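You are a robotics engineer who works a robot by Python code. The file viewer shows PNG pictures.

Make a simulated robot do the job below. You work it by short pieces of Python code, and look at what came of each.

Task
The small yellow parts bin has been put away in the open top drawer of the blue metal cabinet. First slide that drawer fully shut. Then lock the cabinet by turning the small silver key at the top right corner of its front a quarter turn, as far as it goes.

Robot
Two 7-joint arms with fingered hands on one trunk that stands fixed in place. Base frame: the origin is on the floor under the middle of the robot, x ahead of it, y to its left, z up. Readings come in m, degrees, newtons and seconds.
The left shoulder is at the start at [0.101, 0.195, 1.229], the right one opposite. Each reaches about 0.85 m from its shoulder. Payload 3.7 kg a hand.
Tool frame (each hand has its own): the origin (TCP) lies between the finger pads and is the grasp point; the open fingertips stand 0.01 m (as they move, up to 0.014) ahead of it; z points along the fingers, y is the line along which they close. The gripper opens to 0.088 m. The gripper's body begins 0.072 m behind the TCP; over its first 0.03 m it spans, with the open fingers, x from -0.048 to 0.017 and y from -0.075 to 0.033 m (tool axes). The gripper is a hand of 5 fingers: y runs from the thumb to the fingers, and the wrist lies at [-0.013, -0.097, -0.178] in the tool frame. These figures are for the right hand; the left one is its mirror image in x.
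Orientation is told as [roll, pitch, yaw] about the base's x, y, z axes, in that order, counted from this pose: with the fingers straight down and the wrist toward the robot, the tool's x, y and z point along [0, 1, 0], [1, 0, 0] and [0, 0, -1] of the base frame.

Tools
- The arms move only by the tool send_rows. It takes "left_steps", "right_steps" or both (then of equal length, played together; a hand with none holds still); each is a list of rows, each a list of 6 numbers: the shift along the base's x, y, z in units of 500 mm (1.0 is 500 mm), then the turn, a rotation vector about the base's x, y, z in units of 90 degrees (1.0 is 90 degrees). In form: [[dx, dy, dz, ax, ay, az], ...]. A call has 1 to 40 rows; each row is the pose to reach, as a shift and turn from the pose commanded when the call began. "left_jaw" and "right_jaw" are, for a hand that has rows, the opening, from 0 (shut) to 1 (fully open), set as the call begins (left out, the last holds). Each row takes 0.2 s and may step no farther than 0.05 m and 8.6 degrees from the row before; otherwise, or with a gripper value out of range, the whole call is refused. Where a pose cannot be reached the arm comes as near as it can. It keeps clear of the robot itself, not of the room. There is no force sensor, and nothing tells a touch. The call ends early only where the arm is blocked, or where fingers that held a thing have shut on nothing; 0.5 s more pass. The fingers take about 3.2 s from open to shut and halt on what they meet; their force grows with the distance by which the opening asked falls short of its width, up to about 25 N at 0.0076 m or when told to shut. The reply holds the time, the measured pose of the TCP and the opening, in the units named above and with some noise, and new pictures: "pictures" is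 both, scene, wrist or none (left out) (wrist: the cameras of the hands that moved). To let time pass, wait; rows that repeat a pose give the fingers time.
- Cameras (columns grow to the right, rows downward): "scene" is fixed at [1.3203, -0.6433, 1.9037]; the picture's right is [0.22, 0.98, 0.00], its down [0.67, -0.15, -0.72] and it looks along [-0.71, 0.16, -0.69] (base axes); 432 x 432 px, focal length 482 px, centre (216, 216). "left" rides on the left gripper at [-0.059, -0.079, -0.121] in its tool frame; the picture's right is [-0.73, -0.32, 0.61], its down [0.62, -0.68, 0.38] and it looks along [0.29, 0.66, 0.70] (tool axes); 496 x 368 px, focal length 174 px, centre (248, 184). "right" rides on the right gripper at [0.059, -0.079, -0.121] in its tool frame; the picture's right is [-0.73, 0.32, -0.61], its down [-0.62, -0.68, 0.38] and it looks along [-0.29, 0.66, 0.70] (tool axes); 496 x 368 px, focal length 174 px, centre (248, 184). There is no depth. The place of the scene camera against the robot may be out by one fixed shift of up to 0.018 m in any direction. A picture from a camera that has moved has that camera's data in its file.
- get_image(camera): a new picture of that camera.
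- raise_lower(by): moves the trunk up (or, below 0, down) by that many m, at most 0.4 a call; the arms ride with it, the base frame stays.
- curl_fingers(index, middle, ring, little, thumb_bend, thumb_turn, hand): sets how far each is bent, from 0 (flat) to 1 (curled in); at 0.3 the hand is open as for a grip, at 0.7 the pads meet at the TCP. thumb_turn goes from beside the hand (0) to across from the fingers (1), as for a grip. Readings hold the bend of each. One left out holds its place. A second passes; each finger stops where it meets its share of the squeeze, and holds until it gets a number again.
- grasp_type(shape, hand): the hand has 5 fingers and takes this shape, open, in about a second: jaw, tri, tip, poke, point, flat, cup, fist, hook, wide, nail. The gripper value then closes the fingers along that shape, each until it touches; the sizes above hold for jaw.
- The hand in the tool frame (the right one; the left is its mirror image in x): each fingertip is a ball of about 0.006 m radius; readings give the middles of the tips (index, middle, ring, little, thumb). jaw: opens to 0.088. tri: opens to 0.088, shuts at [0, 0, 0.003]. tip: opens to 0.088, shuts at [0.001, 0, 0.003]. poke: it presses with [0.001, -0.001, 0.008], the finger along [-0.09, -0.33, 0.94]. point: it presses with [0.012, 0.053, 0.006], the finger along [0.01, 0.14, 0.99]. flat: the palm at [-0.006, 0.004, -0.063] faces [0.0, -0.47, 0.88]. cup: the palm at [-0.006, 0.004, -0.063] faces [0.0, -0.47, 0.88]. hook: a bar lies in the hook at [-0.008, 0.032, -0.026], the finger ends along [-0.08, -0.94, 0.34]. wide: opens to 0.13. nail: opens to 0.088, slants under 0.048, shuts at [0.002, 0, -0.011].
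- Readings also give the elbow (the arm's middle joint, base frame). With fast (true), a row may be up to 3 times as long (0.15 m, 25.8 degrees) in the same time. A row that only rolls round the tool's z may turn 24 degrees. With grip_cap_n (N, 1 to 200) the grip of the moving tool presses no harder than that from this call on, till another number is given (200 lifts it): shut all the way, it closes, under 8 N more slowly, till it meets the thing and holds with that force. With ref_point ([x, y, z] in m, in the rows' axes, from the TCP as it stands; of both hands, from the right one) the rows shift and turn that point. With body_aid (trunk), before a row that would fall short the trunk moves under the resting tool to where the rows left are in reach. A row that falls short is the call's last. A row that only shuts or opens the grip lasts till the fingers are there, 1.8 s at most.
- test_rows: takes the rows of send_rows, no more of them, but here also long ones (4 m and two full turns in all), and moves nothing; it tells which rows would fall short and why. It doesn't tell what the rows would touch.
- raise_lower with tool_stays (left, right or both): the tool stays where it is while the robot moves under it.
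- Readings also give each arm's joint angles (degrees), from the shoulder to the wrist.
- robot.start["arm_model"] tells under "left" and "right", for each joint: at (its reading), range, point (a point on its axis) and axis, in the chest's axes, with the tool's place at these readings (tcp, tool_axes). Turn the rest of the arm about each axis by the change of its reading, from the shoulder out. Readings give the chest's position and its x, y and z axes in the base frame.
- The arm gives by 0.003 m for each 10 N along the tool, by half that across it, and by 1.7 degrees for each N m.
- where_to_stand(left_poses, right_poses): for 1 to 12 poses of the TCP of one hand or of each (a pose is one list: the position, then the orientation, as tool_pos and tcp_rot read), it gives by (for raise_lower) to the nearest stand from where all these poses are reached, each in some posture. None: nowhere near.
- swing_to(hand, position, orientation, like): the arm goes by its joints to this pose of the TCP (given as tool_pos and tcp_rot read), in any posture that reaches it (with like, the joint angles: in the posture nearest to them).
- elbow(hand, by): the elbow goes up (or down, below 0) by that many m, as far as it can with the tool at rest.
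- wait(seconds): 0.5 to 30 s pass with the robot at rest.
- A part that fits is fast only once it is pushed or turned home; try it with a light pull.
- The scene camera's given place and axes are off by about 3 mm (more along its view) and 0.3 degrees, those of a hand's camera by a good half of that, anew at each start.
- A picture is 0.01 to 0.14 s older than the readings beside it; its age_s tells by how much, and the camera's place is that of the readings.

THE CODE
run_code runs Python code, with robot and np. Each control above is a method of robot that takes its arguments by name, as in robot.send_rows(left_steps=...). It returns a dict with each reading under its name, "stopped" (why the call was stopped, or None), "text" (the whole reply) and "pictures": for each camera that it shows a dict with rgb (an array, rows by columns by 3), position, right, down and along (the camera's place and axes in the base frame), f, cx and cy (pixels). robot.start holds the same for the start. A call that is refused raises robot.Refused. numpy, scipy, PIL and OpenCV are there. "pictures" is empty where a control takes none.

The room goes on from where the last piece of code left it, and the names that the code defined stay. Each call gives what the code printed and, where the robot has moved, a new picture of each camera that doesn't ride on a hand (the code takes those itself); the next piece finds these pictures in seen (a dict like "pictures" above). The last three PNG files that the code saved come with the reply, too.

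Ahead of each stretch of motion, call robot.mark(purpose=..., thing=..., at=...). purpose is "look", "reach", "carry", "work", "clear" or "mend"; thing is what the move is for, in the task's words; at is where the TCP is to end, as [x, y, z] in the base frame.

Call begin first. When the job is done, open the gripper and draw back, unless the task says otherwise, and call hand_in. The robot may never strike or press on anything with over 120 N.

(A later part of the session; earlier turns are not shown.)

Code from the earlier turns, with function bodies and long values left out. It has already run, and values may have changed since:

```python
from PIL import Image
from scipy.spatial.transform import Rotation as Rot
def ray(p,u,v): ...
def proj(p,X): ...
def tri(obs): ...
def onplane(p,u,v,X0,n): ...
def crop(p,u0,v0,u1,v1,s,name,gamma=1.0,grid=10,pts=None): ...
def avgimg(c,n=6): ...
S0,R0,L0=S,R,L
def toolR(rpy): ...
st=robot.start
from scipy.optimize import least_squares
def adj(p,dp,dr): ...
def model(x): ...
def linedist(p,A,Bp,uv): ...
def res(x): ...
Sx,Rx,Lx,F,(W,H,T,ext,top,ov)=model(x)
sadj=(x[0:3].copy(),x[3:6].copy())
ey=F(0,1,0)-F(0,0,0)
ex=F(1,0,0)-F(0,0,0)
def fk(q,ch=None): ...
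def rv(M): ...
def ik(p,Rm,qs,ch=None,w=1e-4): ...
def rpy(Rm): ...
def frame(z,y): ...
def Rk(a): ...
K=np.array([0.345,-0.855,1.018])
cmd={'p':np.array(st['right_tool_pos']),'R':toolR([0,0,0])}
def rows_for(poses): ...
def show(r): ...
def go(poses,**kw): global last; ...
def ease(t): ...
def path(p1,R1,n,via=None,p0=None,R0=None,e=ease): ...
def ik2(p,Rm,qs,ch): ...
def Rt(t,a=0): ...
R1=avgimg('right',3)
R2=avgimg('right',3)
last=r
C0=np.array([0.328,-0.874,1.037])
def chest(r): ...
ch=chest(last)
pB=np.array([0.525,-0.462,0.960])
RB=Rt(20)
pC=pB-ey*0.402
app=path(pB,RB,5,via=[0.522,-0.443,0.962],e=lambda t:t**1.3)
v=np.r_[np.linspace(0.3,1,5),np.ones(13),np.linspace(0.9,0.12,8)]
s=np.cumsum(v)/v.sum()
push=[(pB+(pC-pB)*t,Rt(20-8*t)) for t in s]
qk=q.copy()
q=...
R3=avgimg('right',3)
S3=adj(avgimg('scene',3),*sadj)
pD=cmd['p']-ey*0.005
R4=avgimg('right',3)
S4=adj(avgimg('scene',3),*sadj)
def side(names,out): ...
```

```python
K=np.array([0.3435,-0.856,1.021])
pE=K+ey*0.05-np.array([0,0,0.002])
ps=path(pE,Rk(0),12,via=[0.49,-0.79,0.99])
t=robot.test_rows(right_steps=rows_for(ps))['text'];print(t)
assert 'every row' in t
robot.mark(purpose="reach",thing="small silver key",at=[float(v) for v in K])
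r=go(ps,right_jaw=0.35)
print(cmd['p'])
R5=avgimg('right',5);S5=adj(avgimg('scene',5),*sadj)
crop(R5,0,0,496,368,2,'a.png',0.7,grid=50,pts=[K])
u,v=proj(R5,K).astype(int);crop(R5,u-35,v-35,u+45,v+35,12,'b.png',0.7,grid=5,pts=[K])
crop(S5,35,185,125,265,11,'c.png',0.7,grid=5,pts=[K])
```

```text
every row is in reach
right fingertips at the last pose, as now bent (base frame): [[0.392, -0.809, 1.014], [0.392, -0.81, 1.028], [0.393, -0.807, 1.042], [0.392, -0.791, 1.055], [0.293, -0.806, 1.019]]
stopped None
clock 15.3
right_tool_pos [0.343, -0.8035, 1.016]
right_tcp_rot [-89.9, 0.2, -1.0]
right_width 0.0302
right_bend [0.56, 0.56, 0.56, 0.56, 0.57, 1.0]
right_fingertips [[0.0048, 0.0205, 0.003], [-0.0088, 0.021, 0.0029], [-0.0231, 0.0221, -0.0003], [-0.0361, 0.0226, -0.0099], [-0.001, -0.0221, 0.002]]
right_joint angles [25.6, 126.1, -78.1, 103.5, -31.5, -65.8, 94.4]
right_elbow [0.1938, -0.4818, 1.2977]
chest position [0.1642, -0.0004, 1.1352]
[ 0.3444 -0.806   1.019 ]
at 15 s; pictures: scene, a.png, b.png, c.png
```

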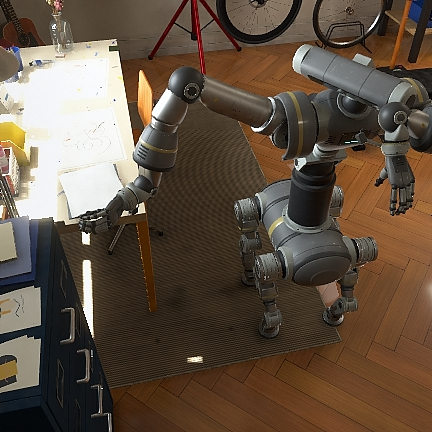

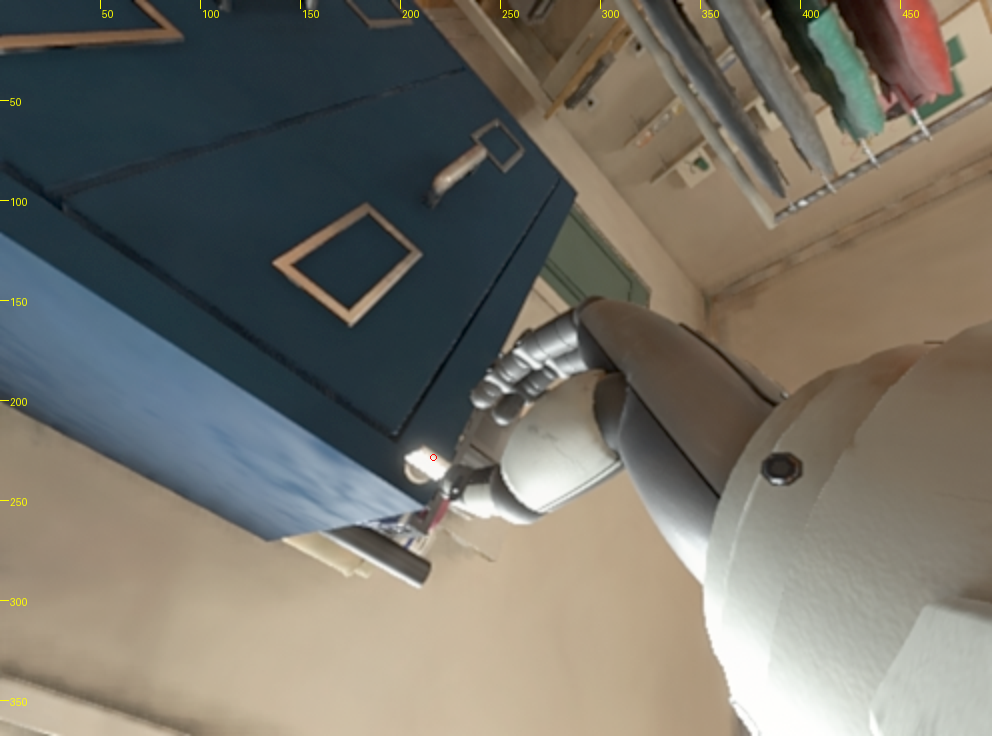

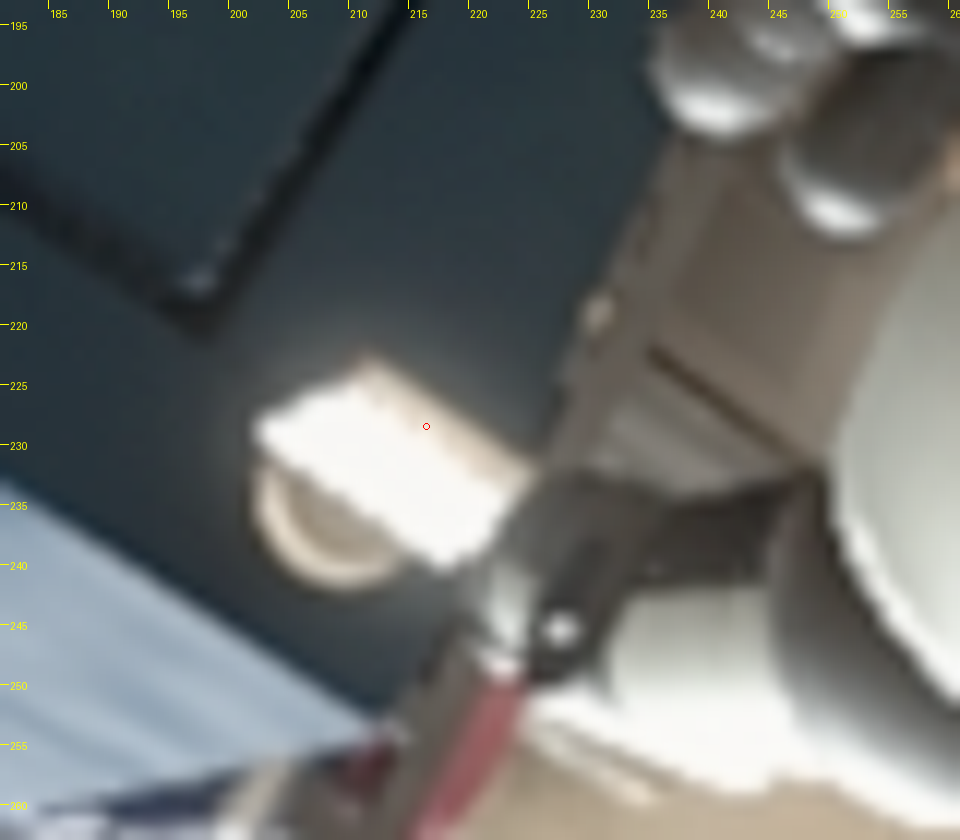

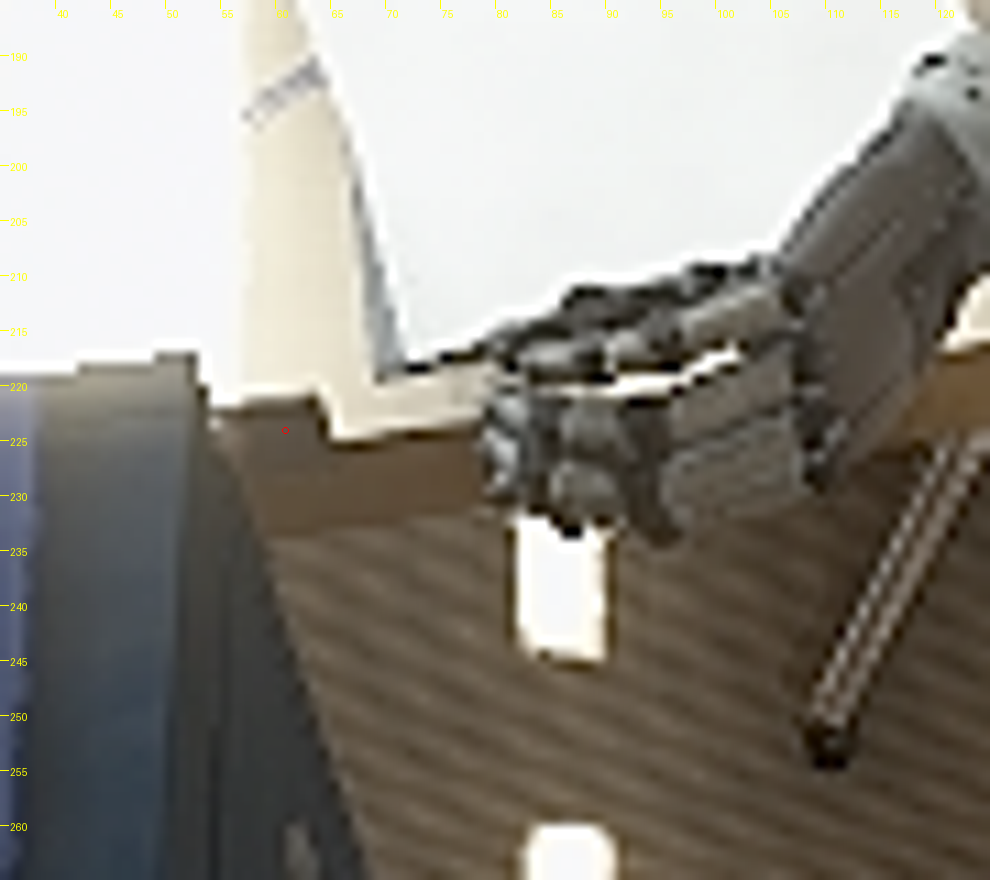

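```python
def tcp_from_cam(p):
    Mc=np.c_[p['right'],p['down'],p['along']];Rm=Mc@MC0.T;return np.array(p['position'])-Rm@OC0,Rm
Rs=toolR(st['right_tcp_rot']);MC0=Rs.T@np.c_[R0['right'],R0['down'],R0['along']];OC0=Rs.T@(R0['position']-np.array(st['right_tool_pos']))
print(OC0)
R5b=avgimg('right',5)
for p in (R4,R5,R5b):
    a,b=tcp_from_cam(p);print(a,rpy(b))
ez=np.array([0,0,1.])
def resk(x):
    c=x[:3];Lk,Hk,tk=x[3:6];Cc=x[6:9]
    A=adj(Sx,x[9:12],np.zeros(3));B1=adj(R1,np.zeros(3),x[12:15])
    G=lambda a,b,cc:c+a*tk/2*ex+b*Lk/2*ey+cc*Hk/2*ez
    r=[]
    for p,X,uv in [(R5,G(-1,-1,-1),(202.3,229)),(R5,G(-1,1,-1),(210.5,224.5)),(R5,G(-1,-1,1),(218,240.3)),(R5,G(1,1,-1),(212,222.3)),(R5,G(1,1,1),(226,231.8)),
        (A,G(-1,1,1),(63.7,220.8)),(A,G(-1,-1,1),(56,222)),(A,G(1,1,-1),(65.5,227)),(A,G(1,-1,-1),(58,228.3)),
        (B1,G(0,1,-1),(121.3,341.3)),(B1,G(0,1,1),(132,346.5)),(R5,Cc,(213.5,254)),(A,Cc,(52.7,217)),(B1,Cc,(131.3,353.7))]:
        r+=list((proj(p,X)-uv)/0.6)
    r+=list(x[9:12]/0.002)+list(x[12:15]/0.004)
    return np.array(r)
s=least_squares(resk,np.r_[K,0.02,0.023,0.003,C0,np.zeros(6)]);print(s.x);print(np.round(s.fun,1))
print(np.sqrt(np.diag(np.linalg.inv(s.jac.T@s.jac))))
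Kfit=s.x[:3];dims=s.x[3:6]
a,b=tcp_from_cam(R5)
tp=[a+b@np.array(t) for t in last['right_fingertips']]
box=[Kfit+i*dims[2]/2*ex+j*dims[0]/2*ey+k*dims[1]/2*ez for i in(-1,1) for j in(-1,1) for k in(-1,1)]
crop(R5,185,175,275,265,11,'a.png',0.9,grid=5,pts=box+tp)
crop(adj(S5,s.x[9:12],np.zeros(3)),45,205,105,245,16,'b.png',0.7,grid=5,pts=box+tp)
```

```text
[ 0.0591 -0.0776 -0.1227]
[ 0.5179 -0.869   0.9621] [-77.8731   0.1506  -0.6816]
[ 0.3412 -0.805   1.0189] [-89.9274   0.0898  -0.9758]
[ 0.3412 -0.805   1.0189] [-89.9274   0.0898  -0.9758]
[ 0.3405 -0.857   1.0207  0.019   0.0212  0.004   0.3253 -0.8746  1.0382
 -0.0018 -0.0003  0.002   0.0019 -0.0005 -0.0005]
[ 0.1 -0.2 -0.7  1.2 -1.3 -2.  -0.2 -0.5  2.1  2.  -0.1 -0.5  0.4 -0.8
 -0.2  0.5  0.   0.1  0.9  0.1 -1.5 -1.4 -0.1 -0.9 -0.3 -0.3  0.3  1.2
 -0.9 -0.1  1.   0.5 -0.1 -0.1]
[0.0007 0.0016 0.0006 0.001  0.0006 0.0006 0.0008 0.002  0.0009 0.0016
 0.0017 0.0014 0.0019 0.0039 0.0018]
at 15 s; pictures: a.png, b.png
```

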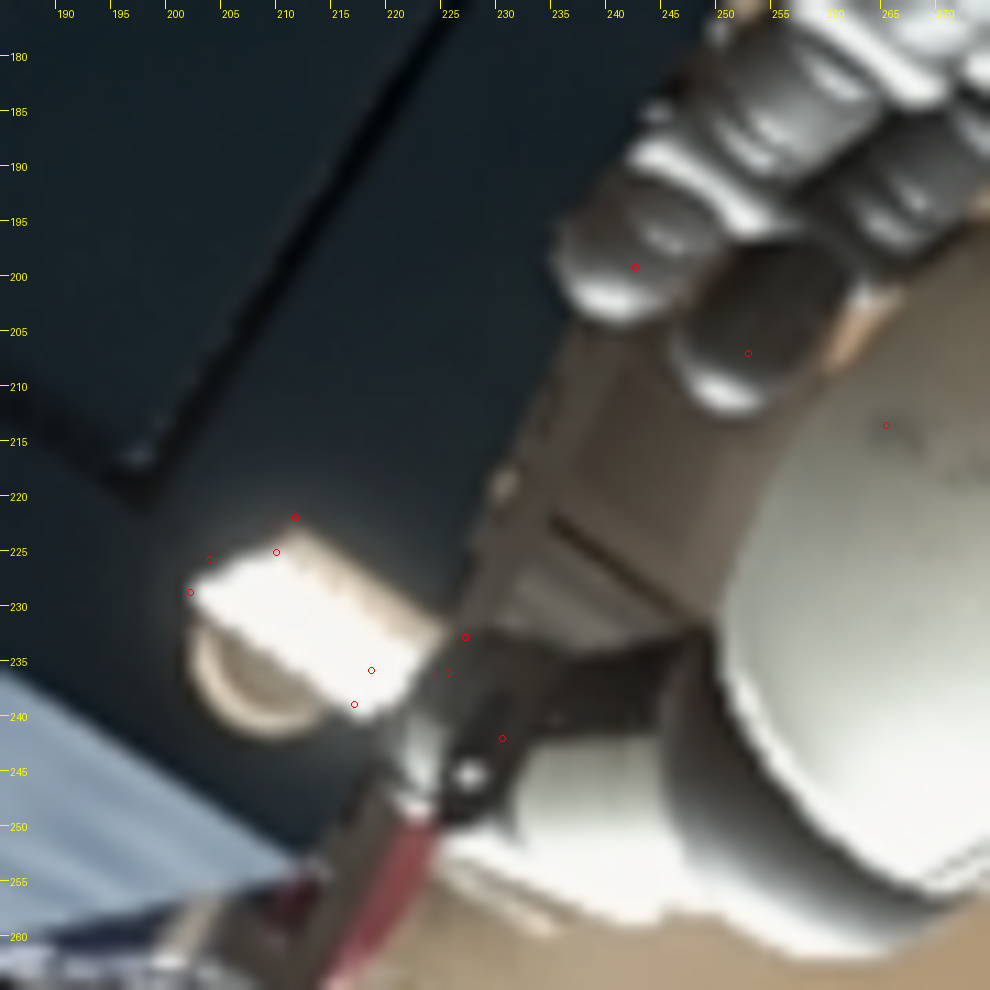

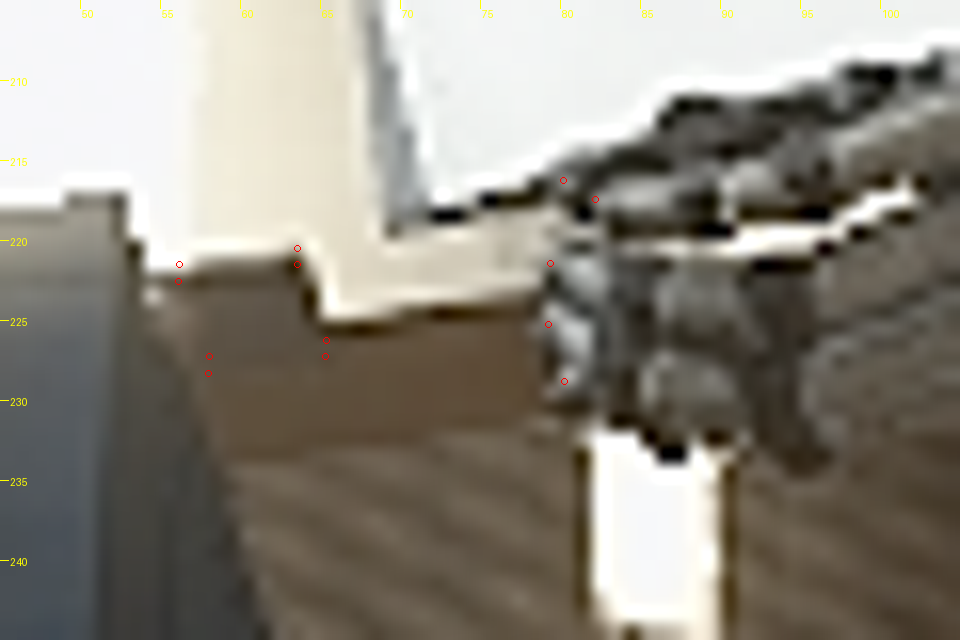

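```python
OC0=np.array([0.059,-0.079,-0.121])
for p in (R0,R1,R2,R3,R4,R5):
    a,b=tcp_from_cam(p);print(a,rpy(b))
print(robot.test_rows(right_steps=[[0,0,0,0,0,0]])['text'])
tp=[a+b@np.array(t) for t in last['right_fingertips']];print(np.array(tp))
print([proj(R5,t) for t in tp])
crop(R5,185,175,275,265,11,'a.png',0.9,grid=5,pts=box+tp)
crop(adj(S5,s.x[9:12],np.zeros(3)),45,205,105,245,16,'b.png',0.7,grid=5,pts=box+tp)
```

```text
[ 0.4141 -0.4446  1.1507] [ 0.1 -0.1 -0. ]
[ 0.4987 -0.4406  1.1116] [-68.0585  -0.1278  -0.9198]
[ 0.5066 -0.4396  0.9925] [-67.9534   3.3742  -0.5532]
[ 0.5186 -0.8638  0.9612] [-77.763    0.1812  -0.9215]
[ 0.5193 -0.8673  0.9624] [-77.8731   0.1506  -0.6816]
[ 0.3426 -0.8033  1.0188] [-89.9274   0.0898  -0.9758]
every row is in reach
right fingertips at the last pose, as now bent (base frame): [[0.364, -0.809, 1.014], [0.364, -0.809, 1.028], [0.365, -0.806, 1.042], [0.367, -0.796, 1.055], [0.321, -0.807, 1.02]]
[[ 0.363  -0.8066  1.014 ]
 [ 0.3636 -0.8066  1.0276]
 [ 0.3647 -0.8034  1.0419]
 [ 0.3654 -0.7938  1.0549]
 [ 0.3205 -0.8049  1.0199]]
[array([244.2144, 197.6163]), array([254.5122, 205.4757]), array([267.0366, 212.07  ]), array([282.9135, 216.6483]), array([232.3686, 240.127 ])]
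at 15 s; pictures: scene, a.png, b.png
```

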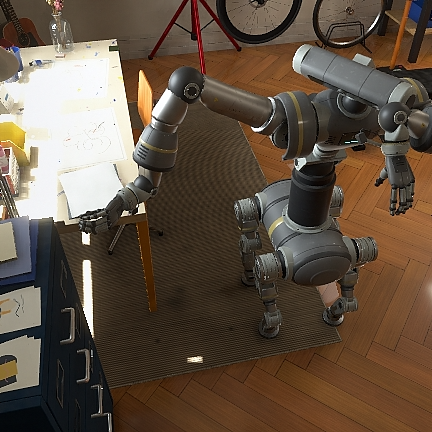

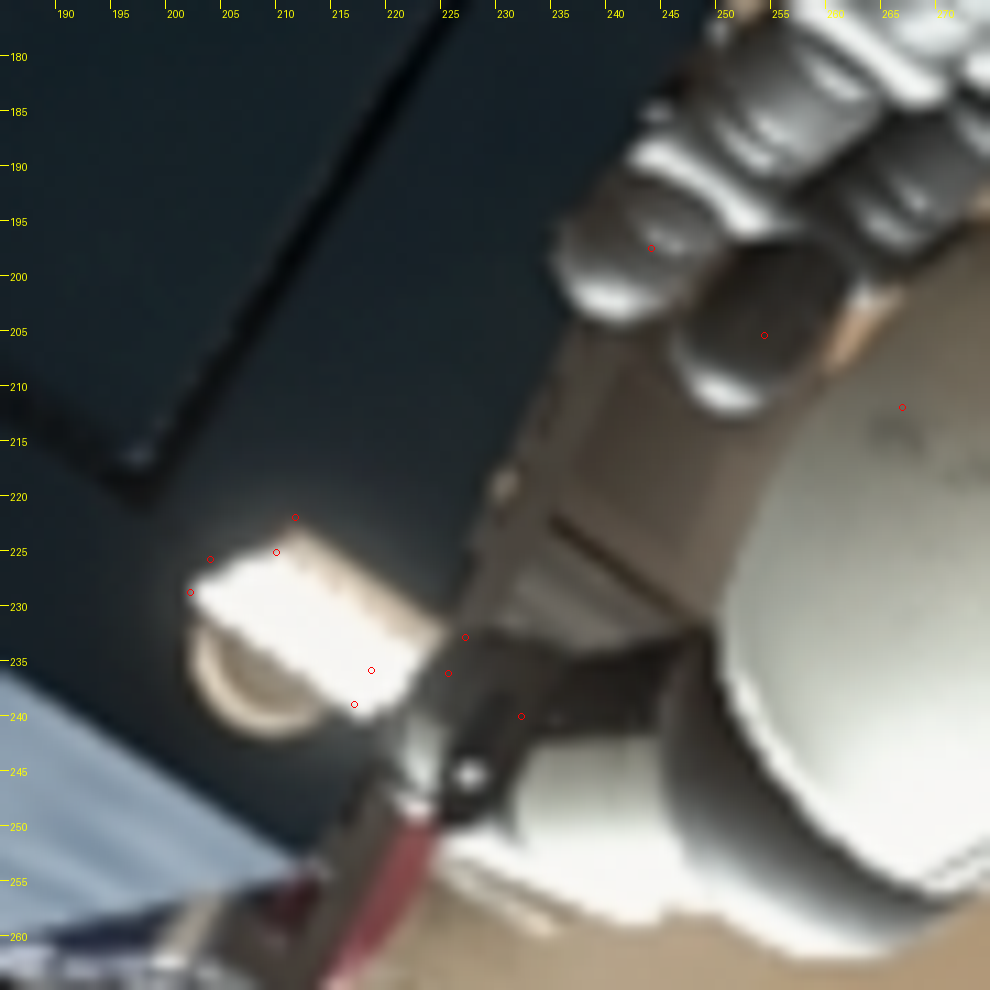

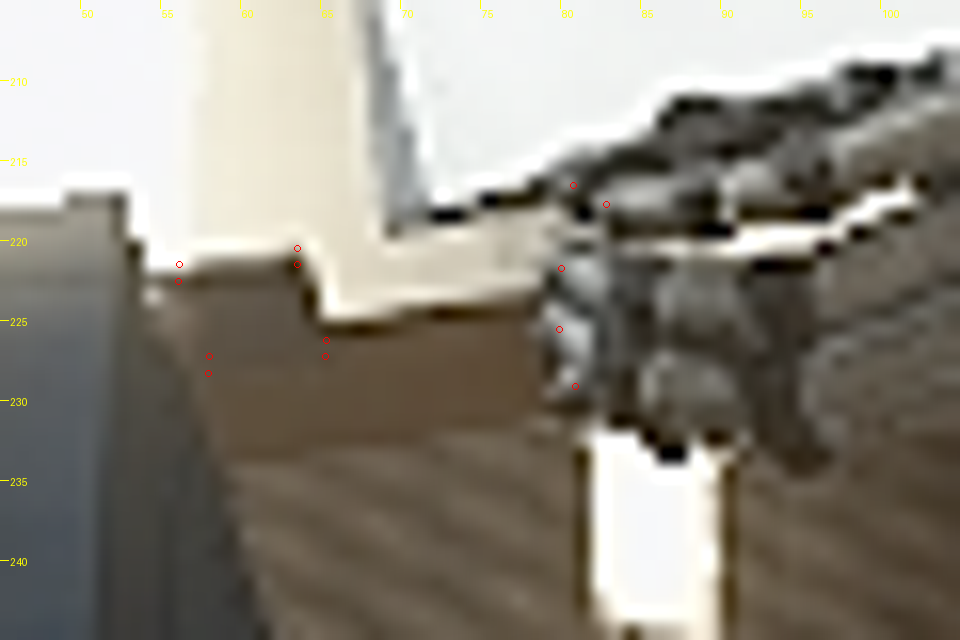

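```python
cmd['p']=np.array([0.3433,-0.8058,1.019])
pG=np.array([0.3418,-0.856,1.0195])
robot.mark(purpose="reach",thing="small silver key",at=[float(v) for v in pG])
r=go(path(pG,Rk(0),6),right_jaw=0.2)
R6=avgimg('right',5);S6=adj(adj(avgimg('scene',5),*sadj),s.x[9:12],np.zeros(3));sadj2=s.x[9:12].copy()
a,b=tcp_from_cam(R6);print(a,rpy(b))
tp=[a+b@np.array(t) for t in last['right_fingertips']]
crop(R6,200,175,290,265,11,'a.png',0.9,grid=5,pts=box+tp)
crop(S6,40,205,100,245,16,'b.png',0.7,grid=5,pts=box+tp)
```

```text
stopped None
clock 16.8
right_tool_pos [0.34, -0.8555, 1.0189]
right_tcp_rot [-89.9, 0.3, -1.0]
right_width 0.0176
right_bend [0.62, 0.62, 0.62, 0.62, 0.62, 1.0]
right_fingertips [[0.0053, 0.0155, 0.003], [-0.009, 0.0134, 0.0037], [-0.0231, 0.0152, -0.0001], [-0.0361, 0.0175, -0.0092], [-0.0004, -0.015, 0.0025]]
right_joint angles [26.1, 121.7, -78.7, 90.3, -35.3, -58.3, 99.9]
right_elbow [0.1892, -0.4934, 1.2749]
chest position [0.1643, -0.0004, 1.1352]
[ 0.3397 -0.8559  1.0214] [-89.8251   0.0863  -1.039 ]
at 17 s; pictures: scene, a.png, b.png
```

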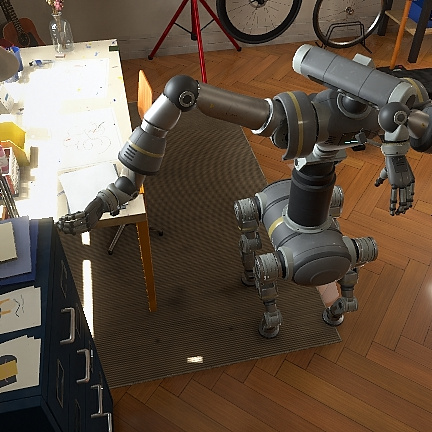

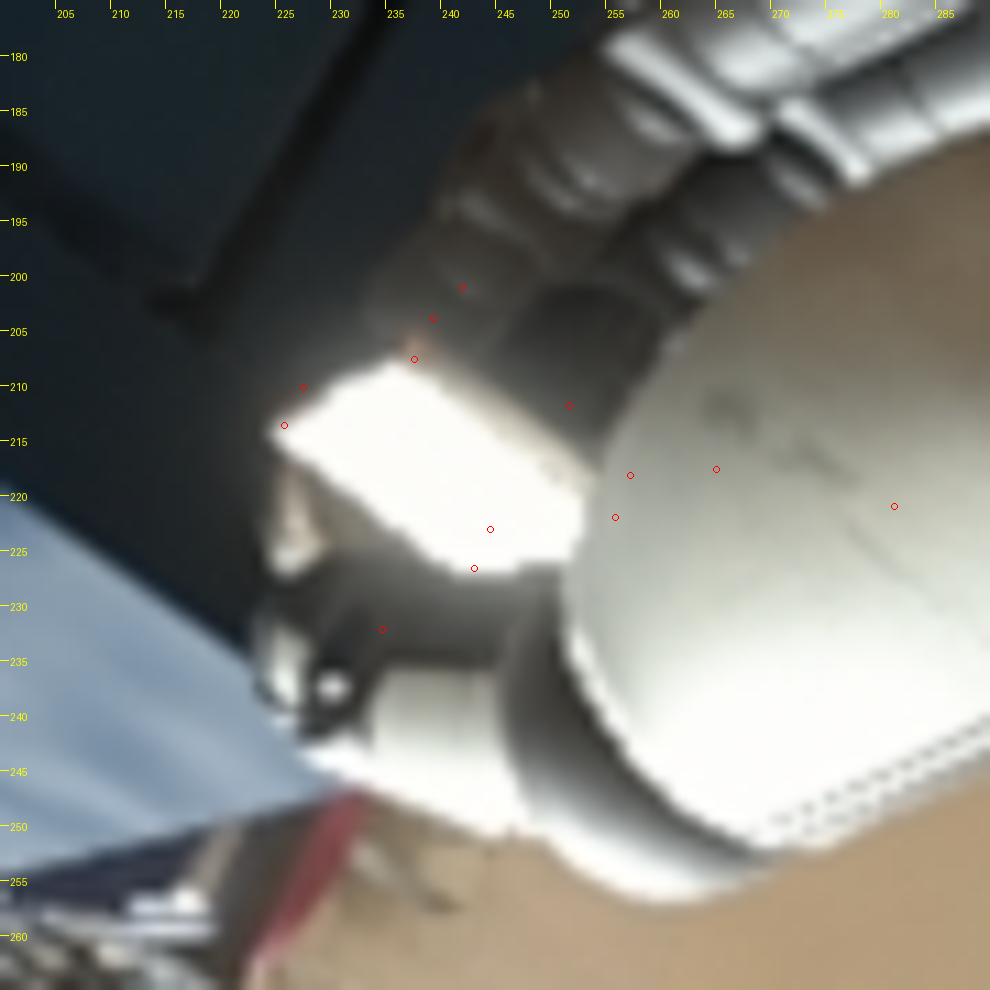

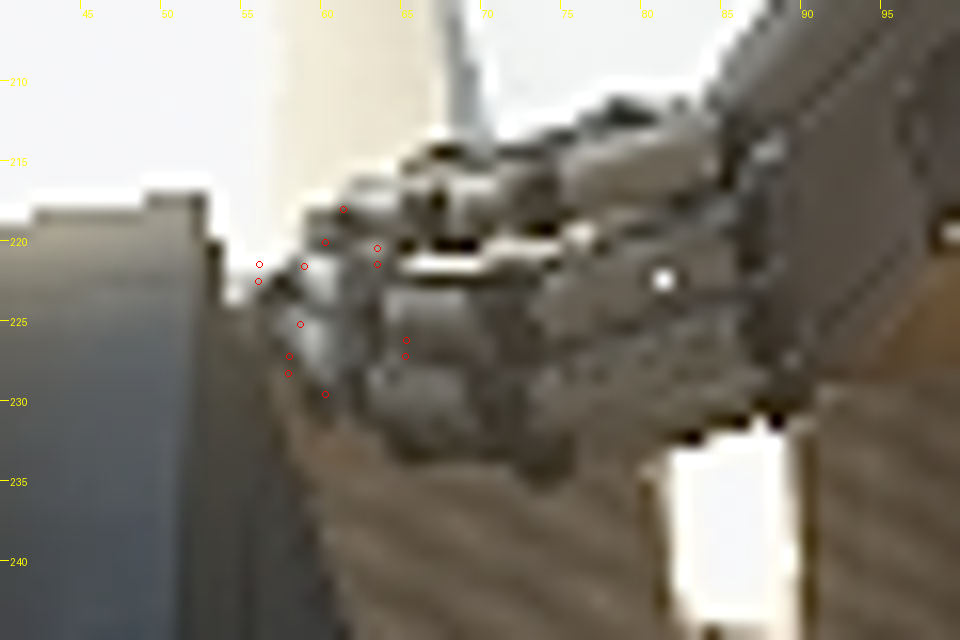

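```python
pG2=cmd['p']+np.array([0,0,-0.001])
r=go([(pG2,Rk(0))]*2,right_jaw=0.0,grip_cap_n=20)
R7=avgimg('right',5)
a,b=tcp_from_cam(R7);print(a,rpy(b));print(r['text'])
tp=[a+b@np.array(t) for t in last['right_fingertips']]
crop(R7,200,175,290,265,11,'a.png',0.9,grid=5,pts=box+tp)
```

```text
stopped None
clock 18.3
right_tool_pos [0.3427, -0.8555, 1.0201]
right_tcp_rot [-90.0, 0.2, -1.0]
right_width 0.0
right_bend [0.69, 0.69, 0.72, 0.72, 0.7, 1.0]
right_fingertips [[0.0075, 0.0044, 0.0035], [-0.009, 0.0059, 0.0037], [-0.0233, -0.0018, 0.0003], [-0.0358, -0.0003, -0.0102], [0.0008, -0.005, 0.002]]
right_joint angles [26.1, 121.5, -78.5, 90.1, -35.3, -58.3, 99.7]
right_elbow [0.187, -0.4966, 1.2745]
chest position [0.1645, -0.0004, 1.1352]
[ 0.3431 -0.8558  1.0205] [-89.9572   0.163   -0.9003]
clock: 18.3
left_tool_pos: [0.5143, -0.0364, 1.1002]
left_tcp_rot: [-0.1, 6.5, -0.1]
left_width: 0.0876
left_shape: jaw
left_bend: [0.3, 0.3, 0.3, 0.3, 0.3, 0.97]
left_fingertips: [[-0.0051, 0.049, 0.0019], [0.0087, 0.0502, 0.0038], [0.0227, 0.0497, 0.0], [0.0359, 0.0475, -0.0163], [0.0001, -0.0499, 0.0011]]
left_joint angles: [125.4, 16.1, -67.1, 119.8, 78.8, -114.0, 97.0]
left_elbow: [0.5045, 0.2607, 1.1873]
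right_tool_pos: [0.3427, -0.8555, 1.0201]
right_tcp_rot: [-90.0, 0.2, -1.0]
right_width: 0.0
right_shape: jaw
right_bend: [0.69, 0.69, 0.72, 0.72, 0.7, 1.0]
right_fingertips: [[0.0075, 0.0044, 0.0035], [-0.009, 0.0059, 0.0037], [-0.0233, -0.0018, 0.0003], [-0.0358, -0.0003, -0.0102], [0.0008, -0.005, 0.002]]
right_joint angles: [26.1, 121.5, -78.5, 90.1, -35.3, -58.3, 99.7]
right_elbow: [0.187, -0.4966, 1.2745]
right joints allow a turn about the tool's z of: [130.0, -340.0]
trunk travel left (down, up): [-0.15, 0.266]
chest position: [0.1645, -0.0004, 1.1352]
chest axes: [[0.8932, 0.0, -0.4496], [0.0, 1.0, 0.0001], [0.4496, -0.0001, 0.8932]]
at 18 s; pictures: scene, a.png
```

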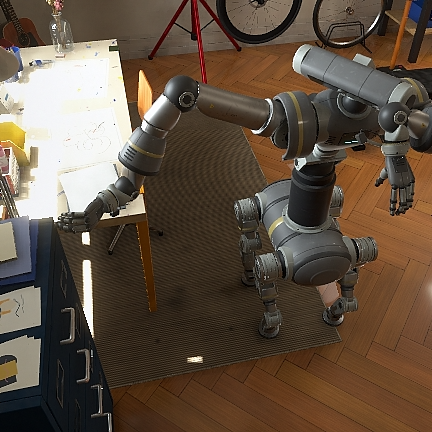

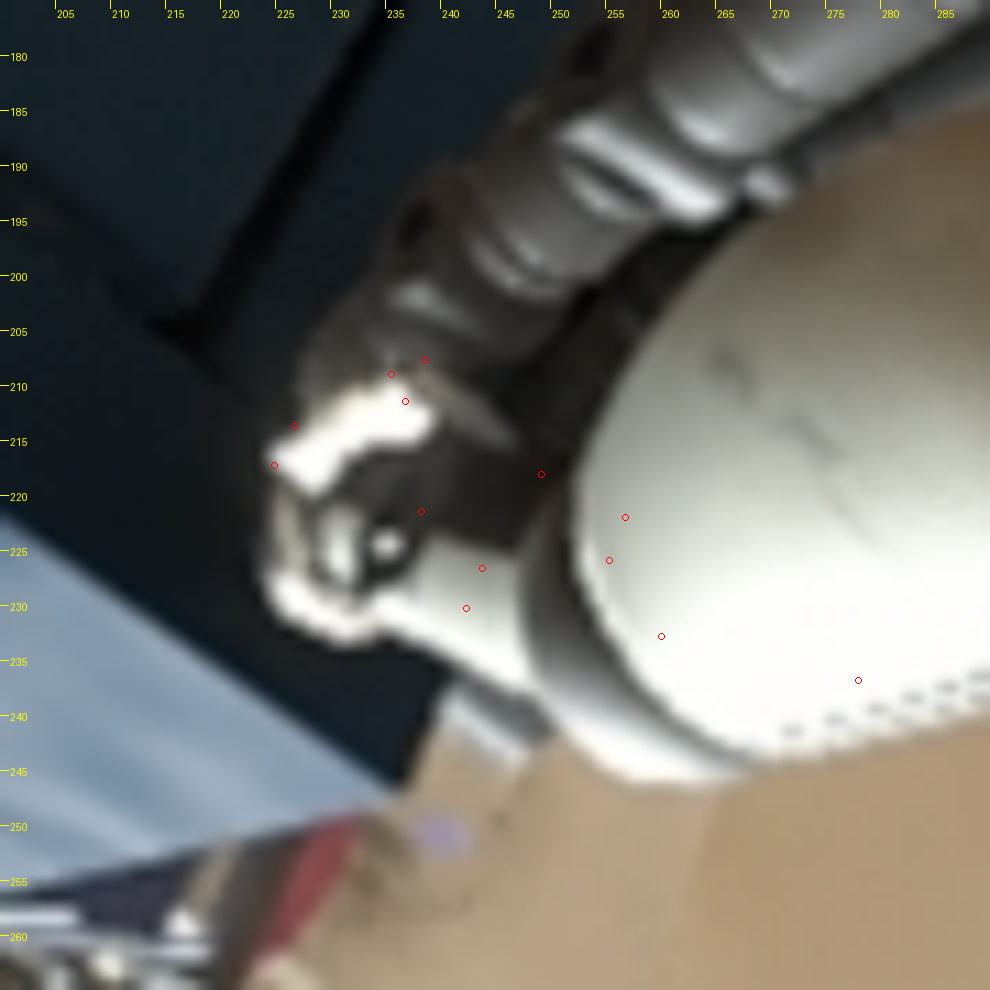

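```python
AXP=cmd['p']+np.array([0.0003,0,0.0012]);off=Rk(0).T@(cmd['p']-AXP)
def kp(a):return (AXP+Rk(a)@off,Rk(a))
print(robot.test_rows(right_steps=rows_for([kp(a) for a in range(5,101,5)]))['text'])
robot.mark(purpose="work",thing="small silver key",at=[float(v) for v in kp(90)[0]])
r=go([kp(a) for a in (3,8,13,18)])
R8=avgimg('right',5)
a,b=tcp_from_cam(R8);print(a,rpy(b))
Kc=Kfit+np.array([0.0008,0,-0.0005])
def kbox(ang):
    M=Rot.from_rotvec(-ey*np.radians(ang)).as_matrix();return [Kc+M@(X-Kfit) for X in box]
crop(R7,205,185,275,255,10,'t1.png',0.8,grid=5,pts=kbox(0));crop(R8,205,185,275,255,10,'t2.png',0.8,grid=5,pts=kbox(18));side(['t1.png','t2.png'],'a.png')
crop(R8,205,185,275,255,10,'b.png',0.8,grid=5,pts=kbox(0))
```

```text
every row is in reach
right fingertips at the last pose, as now bent (base frame): [[0.349, -0.86, 1.026], [0.333, -0.86, 1.024], [0.321, -0.855, 1.014], [0.308, -0.845, 1.014], [0.345, -0.858, 1.015]]
stopped None
clock 19.5
right_tool_pos [0.3442, -0.8552, 1.0181]
right_tcp_rot [-89.8, -17.7, -1.2]
right_width 0.0
right_bend [0.69, 0.69, 0.72, 0.72, 0.7, 1.0]
right_fingertips [[0.0042, 0.0052, 0.0045], [-0.0115, 0.0052, 0.003], [-0.0233, -0.0018, 0.0003], [-0.0358, -0.0003, -0.0102], [0.0, -0.0055, 0.0018]]
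right_joint angles [31.6, 116.9, -80.3, 88.5, -33.8, -68.9, 108.5]
right_elbow [0.1789, -0.5059, 1.2497]
chest position [0.1661, -0.0001, 1.1347]
[ 0.3441 -0.8552  1.0189] [-89.768  -17.5369  -1.2412]
at 19 s; pictures: scene, a.png, b.png
```

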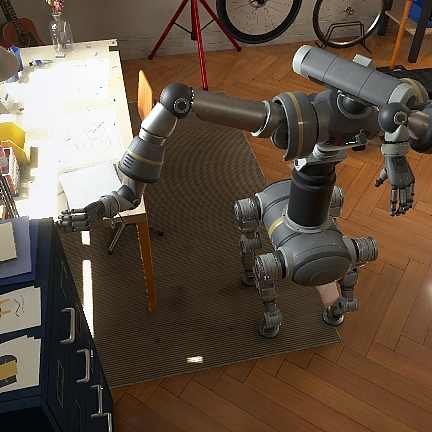

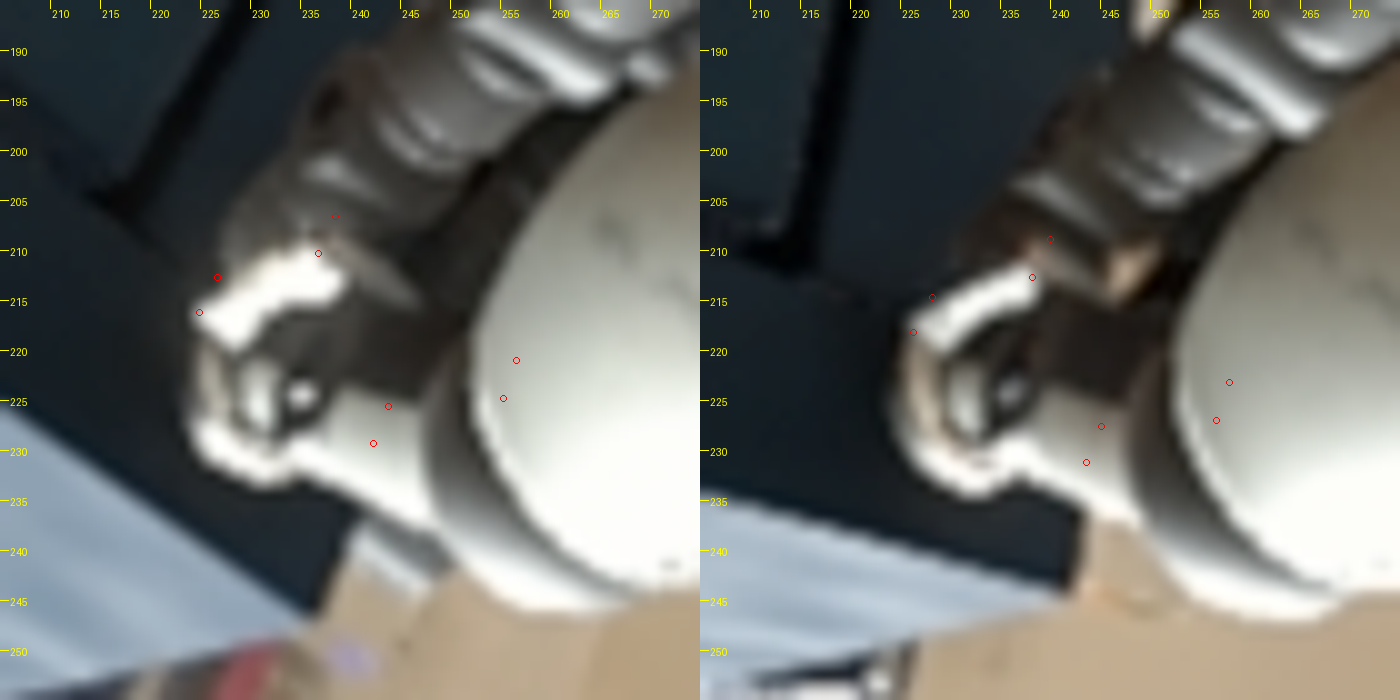

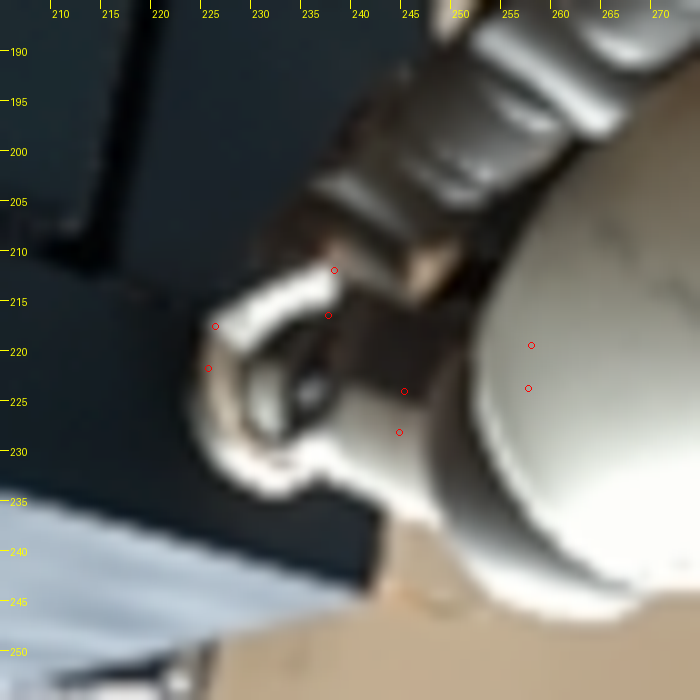

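```python
r=go([kp(a) for a in (22,28,34,40,46,52,58,64,70,76,81,86,90,93,95)])
R9=avgimg('right',5);S9=adj(adj(avgimg('scene',5),*sadj),sadj2,np.zeros(3))
a,b=tcp_from_cam(R9);print(a,np.degrees(rv(b@Rk(0).T)))
crop(R9,205,185,275,255,10,'t1.png',0.8,grid=5,pts=kbox(90));crop(R9,205,185,275,255,10,'t2.png',0.8,grid=5,pts=kbox(75));side(['t1.png','t2.png'],'a.png')
crop(S9,40,200,110,250,14,'b.png',0.7,grid=5,pts=kbox(90))
```

```text
stopped None
clock 22.7
right_tool_pos [0.346, -0.856, 1.0208]
right_tcp_rot [91.2, -85.2, 177.9]
right_width 0.0
right_bend [0.69, 0.68, 0.72, 0.72, 0.7, 1.0]
right_fingertips [[0.0042, 0.0052, 0.0045], [-0.011, 0.0066, 0.0055], [-0.0233, -0.0018, 0.0003], [-0.0358, -0.0003, -0.0102], [0.0, -0.0055, 0.0018]]
right_joint angles [53.0, 97.4, -80.0, 74.0, -16.8, -99.3, 150.1]
right_elbow [0.1815, -0.531, 1.1409]
chest position [0.1669, 0.0004, 1.1345]
[ 0.3458 -0.8556  1.0222] [ -1.8569 -94.8304   0.144 ]
at 23 s; pictures: scene, a.png, b.png
```

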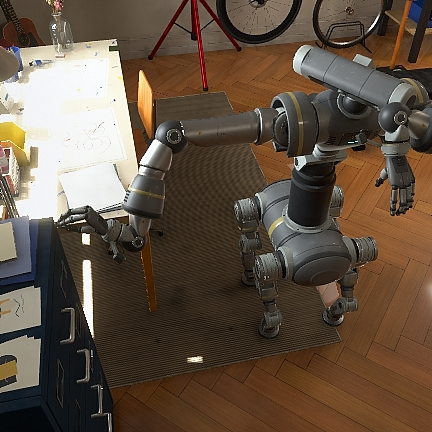

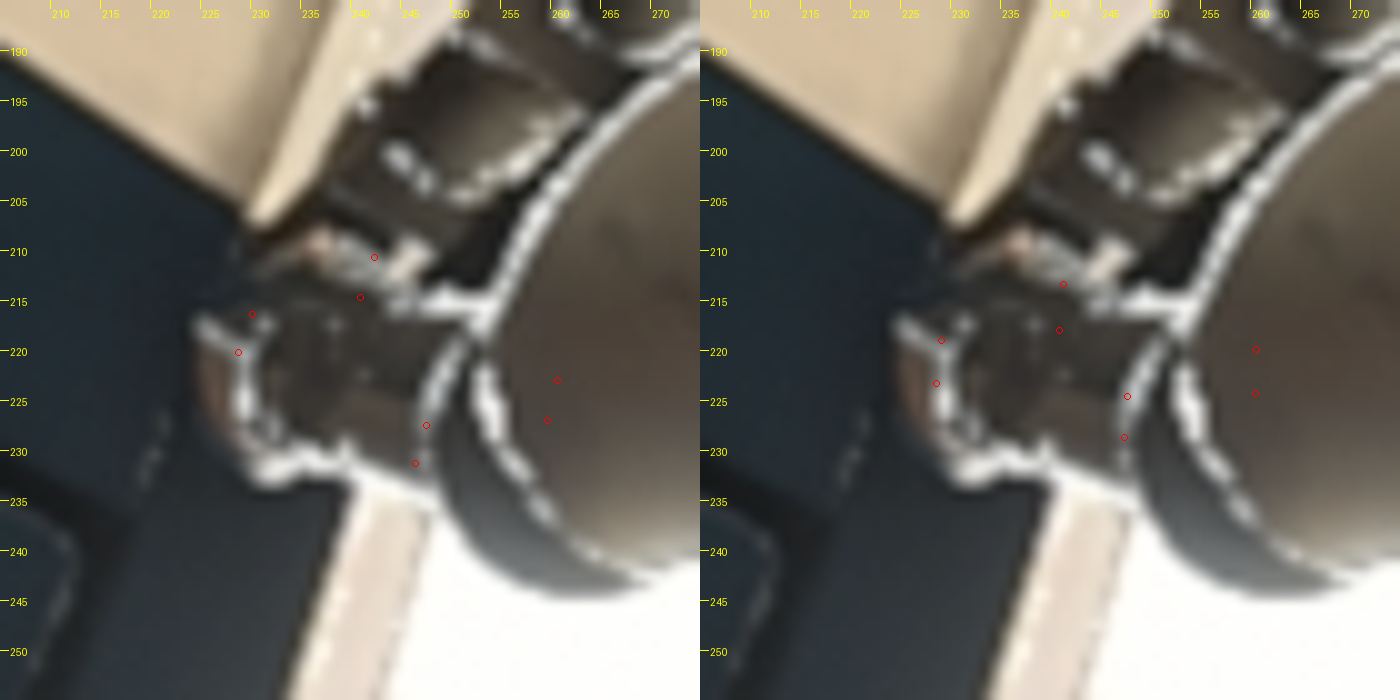

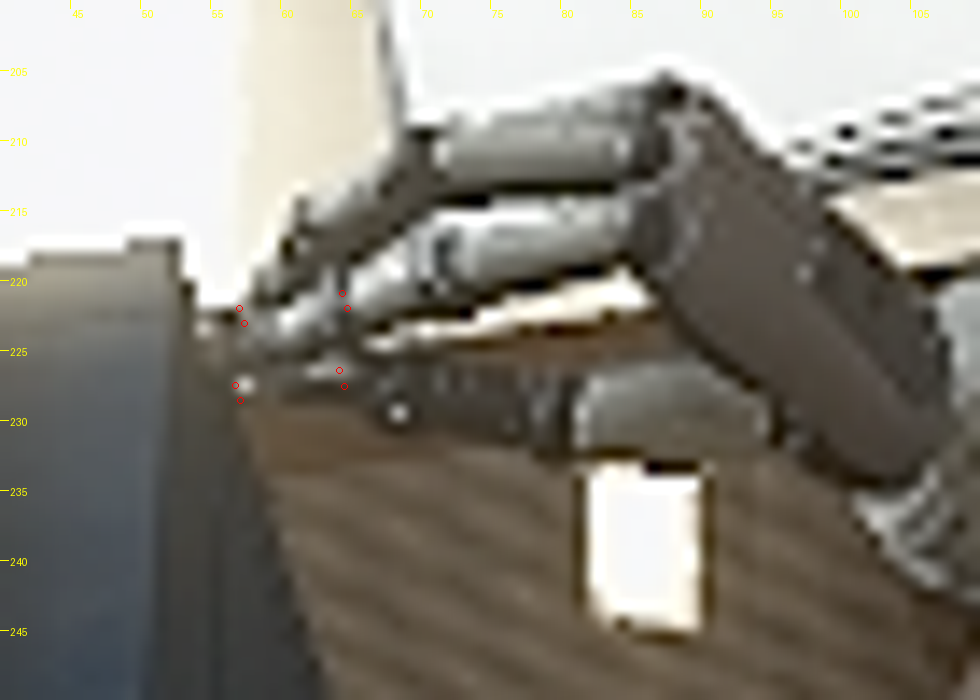

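```python
r=go([kp(a) for a in (98,100)])
R10=avgimg('right',5)
a,b=tcp_from_cam(R10);print(a,np.degrees(rv(b@Rk(0).T)))
crop(R9,205,185,275,255,10,'t1.png',0.6,grid=5);crop(R10,205,185,275,255,10,'t2.png',0.6,grid=5);side(['t1.png','t2.png'],'a.png')
```

```text
stopped None
clock 23.4
right_tool_pos [0.3464, -0.8562, 1.021]
right_tcp_rot [90.8, -80.2, 178.1]
right_width 0.0
right_bend [0.7, 0.67, 0.72, 0.72, 0.7, 1.0]
right_fingertips [[0.0042, 0.0052, 0.0045], [-0.0113, 0.0074, 0.0056], [-0.0233, -0.0018, 0.0003], [-0.0358, -0.0003, -0.0102], [-0.0017, -0.0051, 0.0023]]
right_joint angles [54.1, 96.4, -79.3, 72.9, -15.1, -100.3, 153.0]
right_elbow [0.1863, -0.5292, 1.1363]
chest position [0.1669, 0.0005, 1.1345]
[ 0.3459 -0.8566  1.0233] [ -1.9442 -99.6932   0.1728]
at 23 s; pictures: scene, a.png
```

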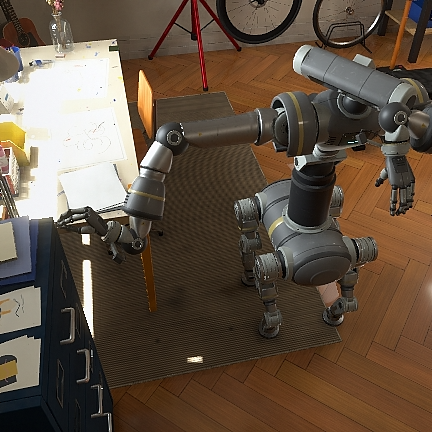

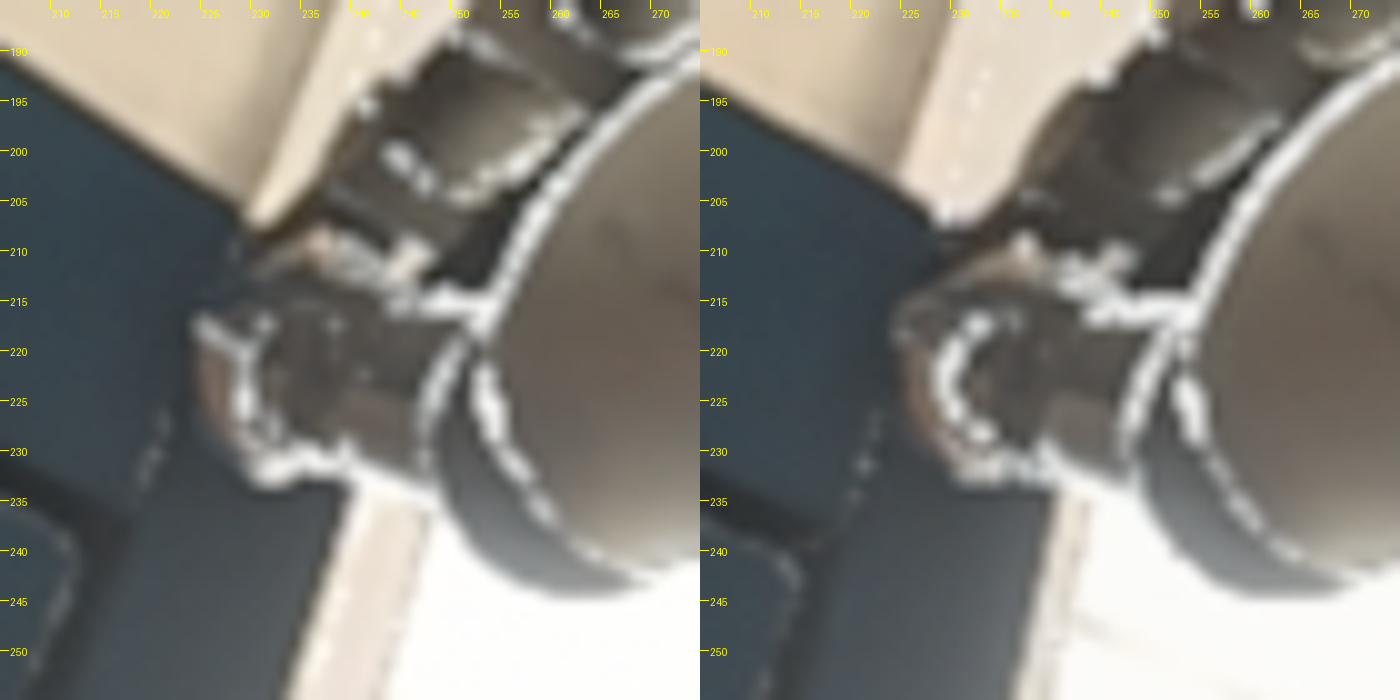

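```python
pH=cmd['p']+ey*0.05
robot.mark(purpose="clear",thing="small silver key",at=[float(v) for v in cmd['p']+ey*0.14])
r=go([(cmd['p'],cmd['R'])],right_jaw=0.4)
assert r['right_width']>0.025
R11=avgimg('right',5)
r=go(path(pH,cmd['R'],5),right_jaw=1.0)
R12=avgimg('right',5);S12=adj(adj(avgimg('scene',5),*sadj),sadj2,np.zeros(3))
crop(R11,205,185,275,255,10,'t1.png',0.6,grid=5);crop(R12,180,195,250,265,10,'t2.png',0.6,grid=5);side(['t1.png','t2.png'],'a.png')
crop(R12,0,0,496,368,2,'b.png',0.6,grid=50)
crop(S12,40,200,110,250,14,'c.png',0.7,grid=5,pts=kbox(90))
```

```text
stopped None
clock 25.1
right_tool_pos [0.3437, -0.8569, 1.0209]
right_tcp_rot [88.5, -80.1, -179.8]
right_width 0.0342
right_bend [0.54, 0.54, 0.54, 0.54, 0.57, 1.0]
right_fingertips [[0.0057, 0.0246, 0.0034], [-0.0096, 0.0238, 0.0037], [-0.0235, 0.023, 0.0004], [-0.0354, 0.0248, -0.0097], [-0.0013, -0.0236, 0.0031]]
right_joint angles [54.0, 96.5, -79.5, 73.1, -14.6, -100.3, 153.3]
right_elbow [0.1846, -0.529, 1.135]
chest position [0.1652, 0.0003, 1.1346]
stopped None
clock 26.5
right_tool_pos [0.3457, -0.8051, 1.0195]
right_tcp_rot [88.7, -79.9, -180.0]
right_width 0.0825
right_bend [0.31, 0.3, 0.3, 0.32, 0.33, 0.97]
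right_fingertips [[0.0046, 0.0474, 0.0035], [-0.0094, 0.0499, 0.0033], [-0.0232, 0.0501, -0.0002], [-0.0351, 0.0466, -0.0144], [0.0001, -0.0491, 0.001]]
right_joint angles [53.5, 100.1, -79.4, 86.7, -14.4, -110.1, 151.0]
right_elbow [0.1737, -0.5295, 1.154]
chest position [0.1652, 0.0003, 1.1346]
at 26 s; pictures: scene, a.png, b.png, c.png
```

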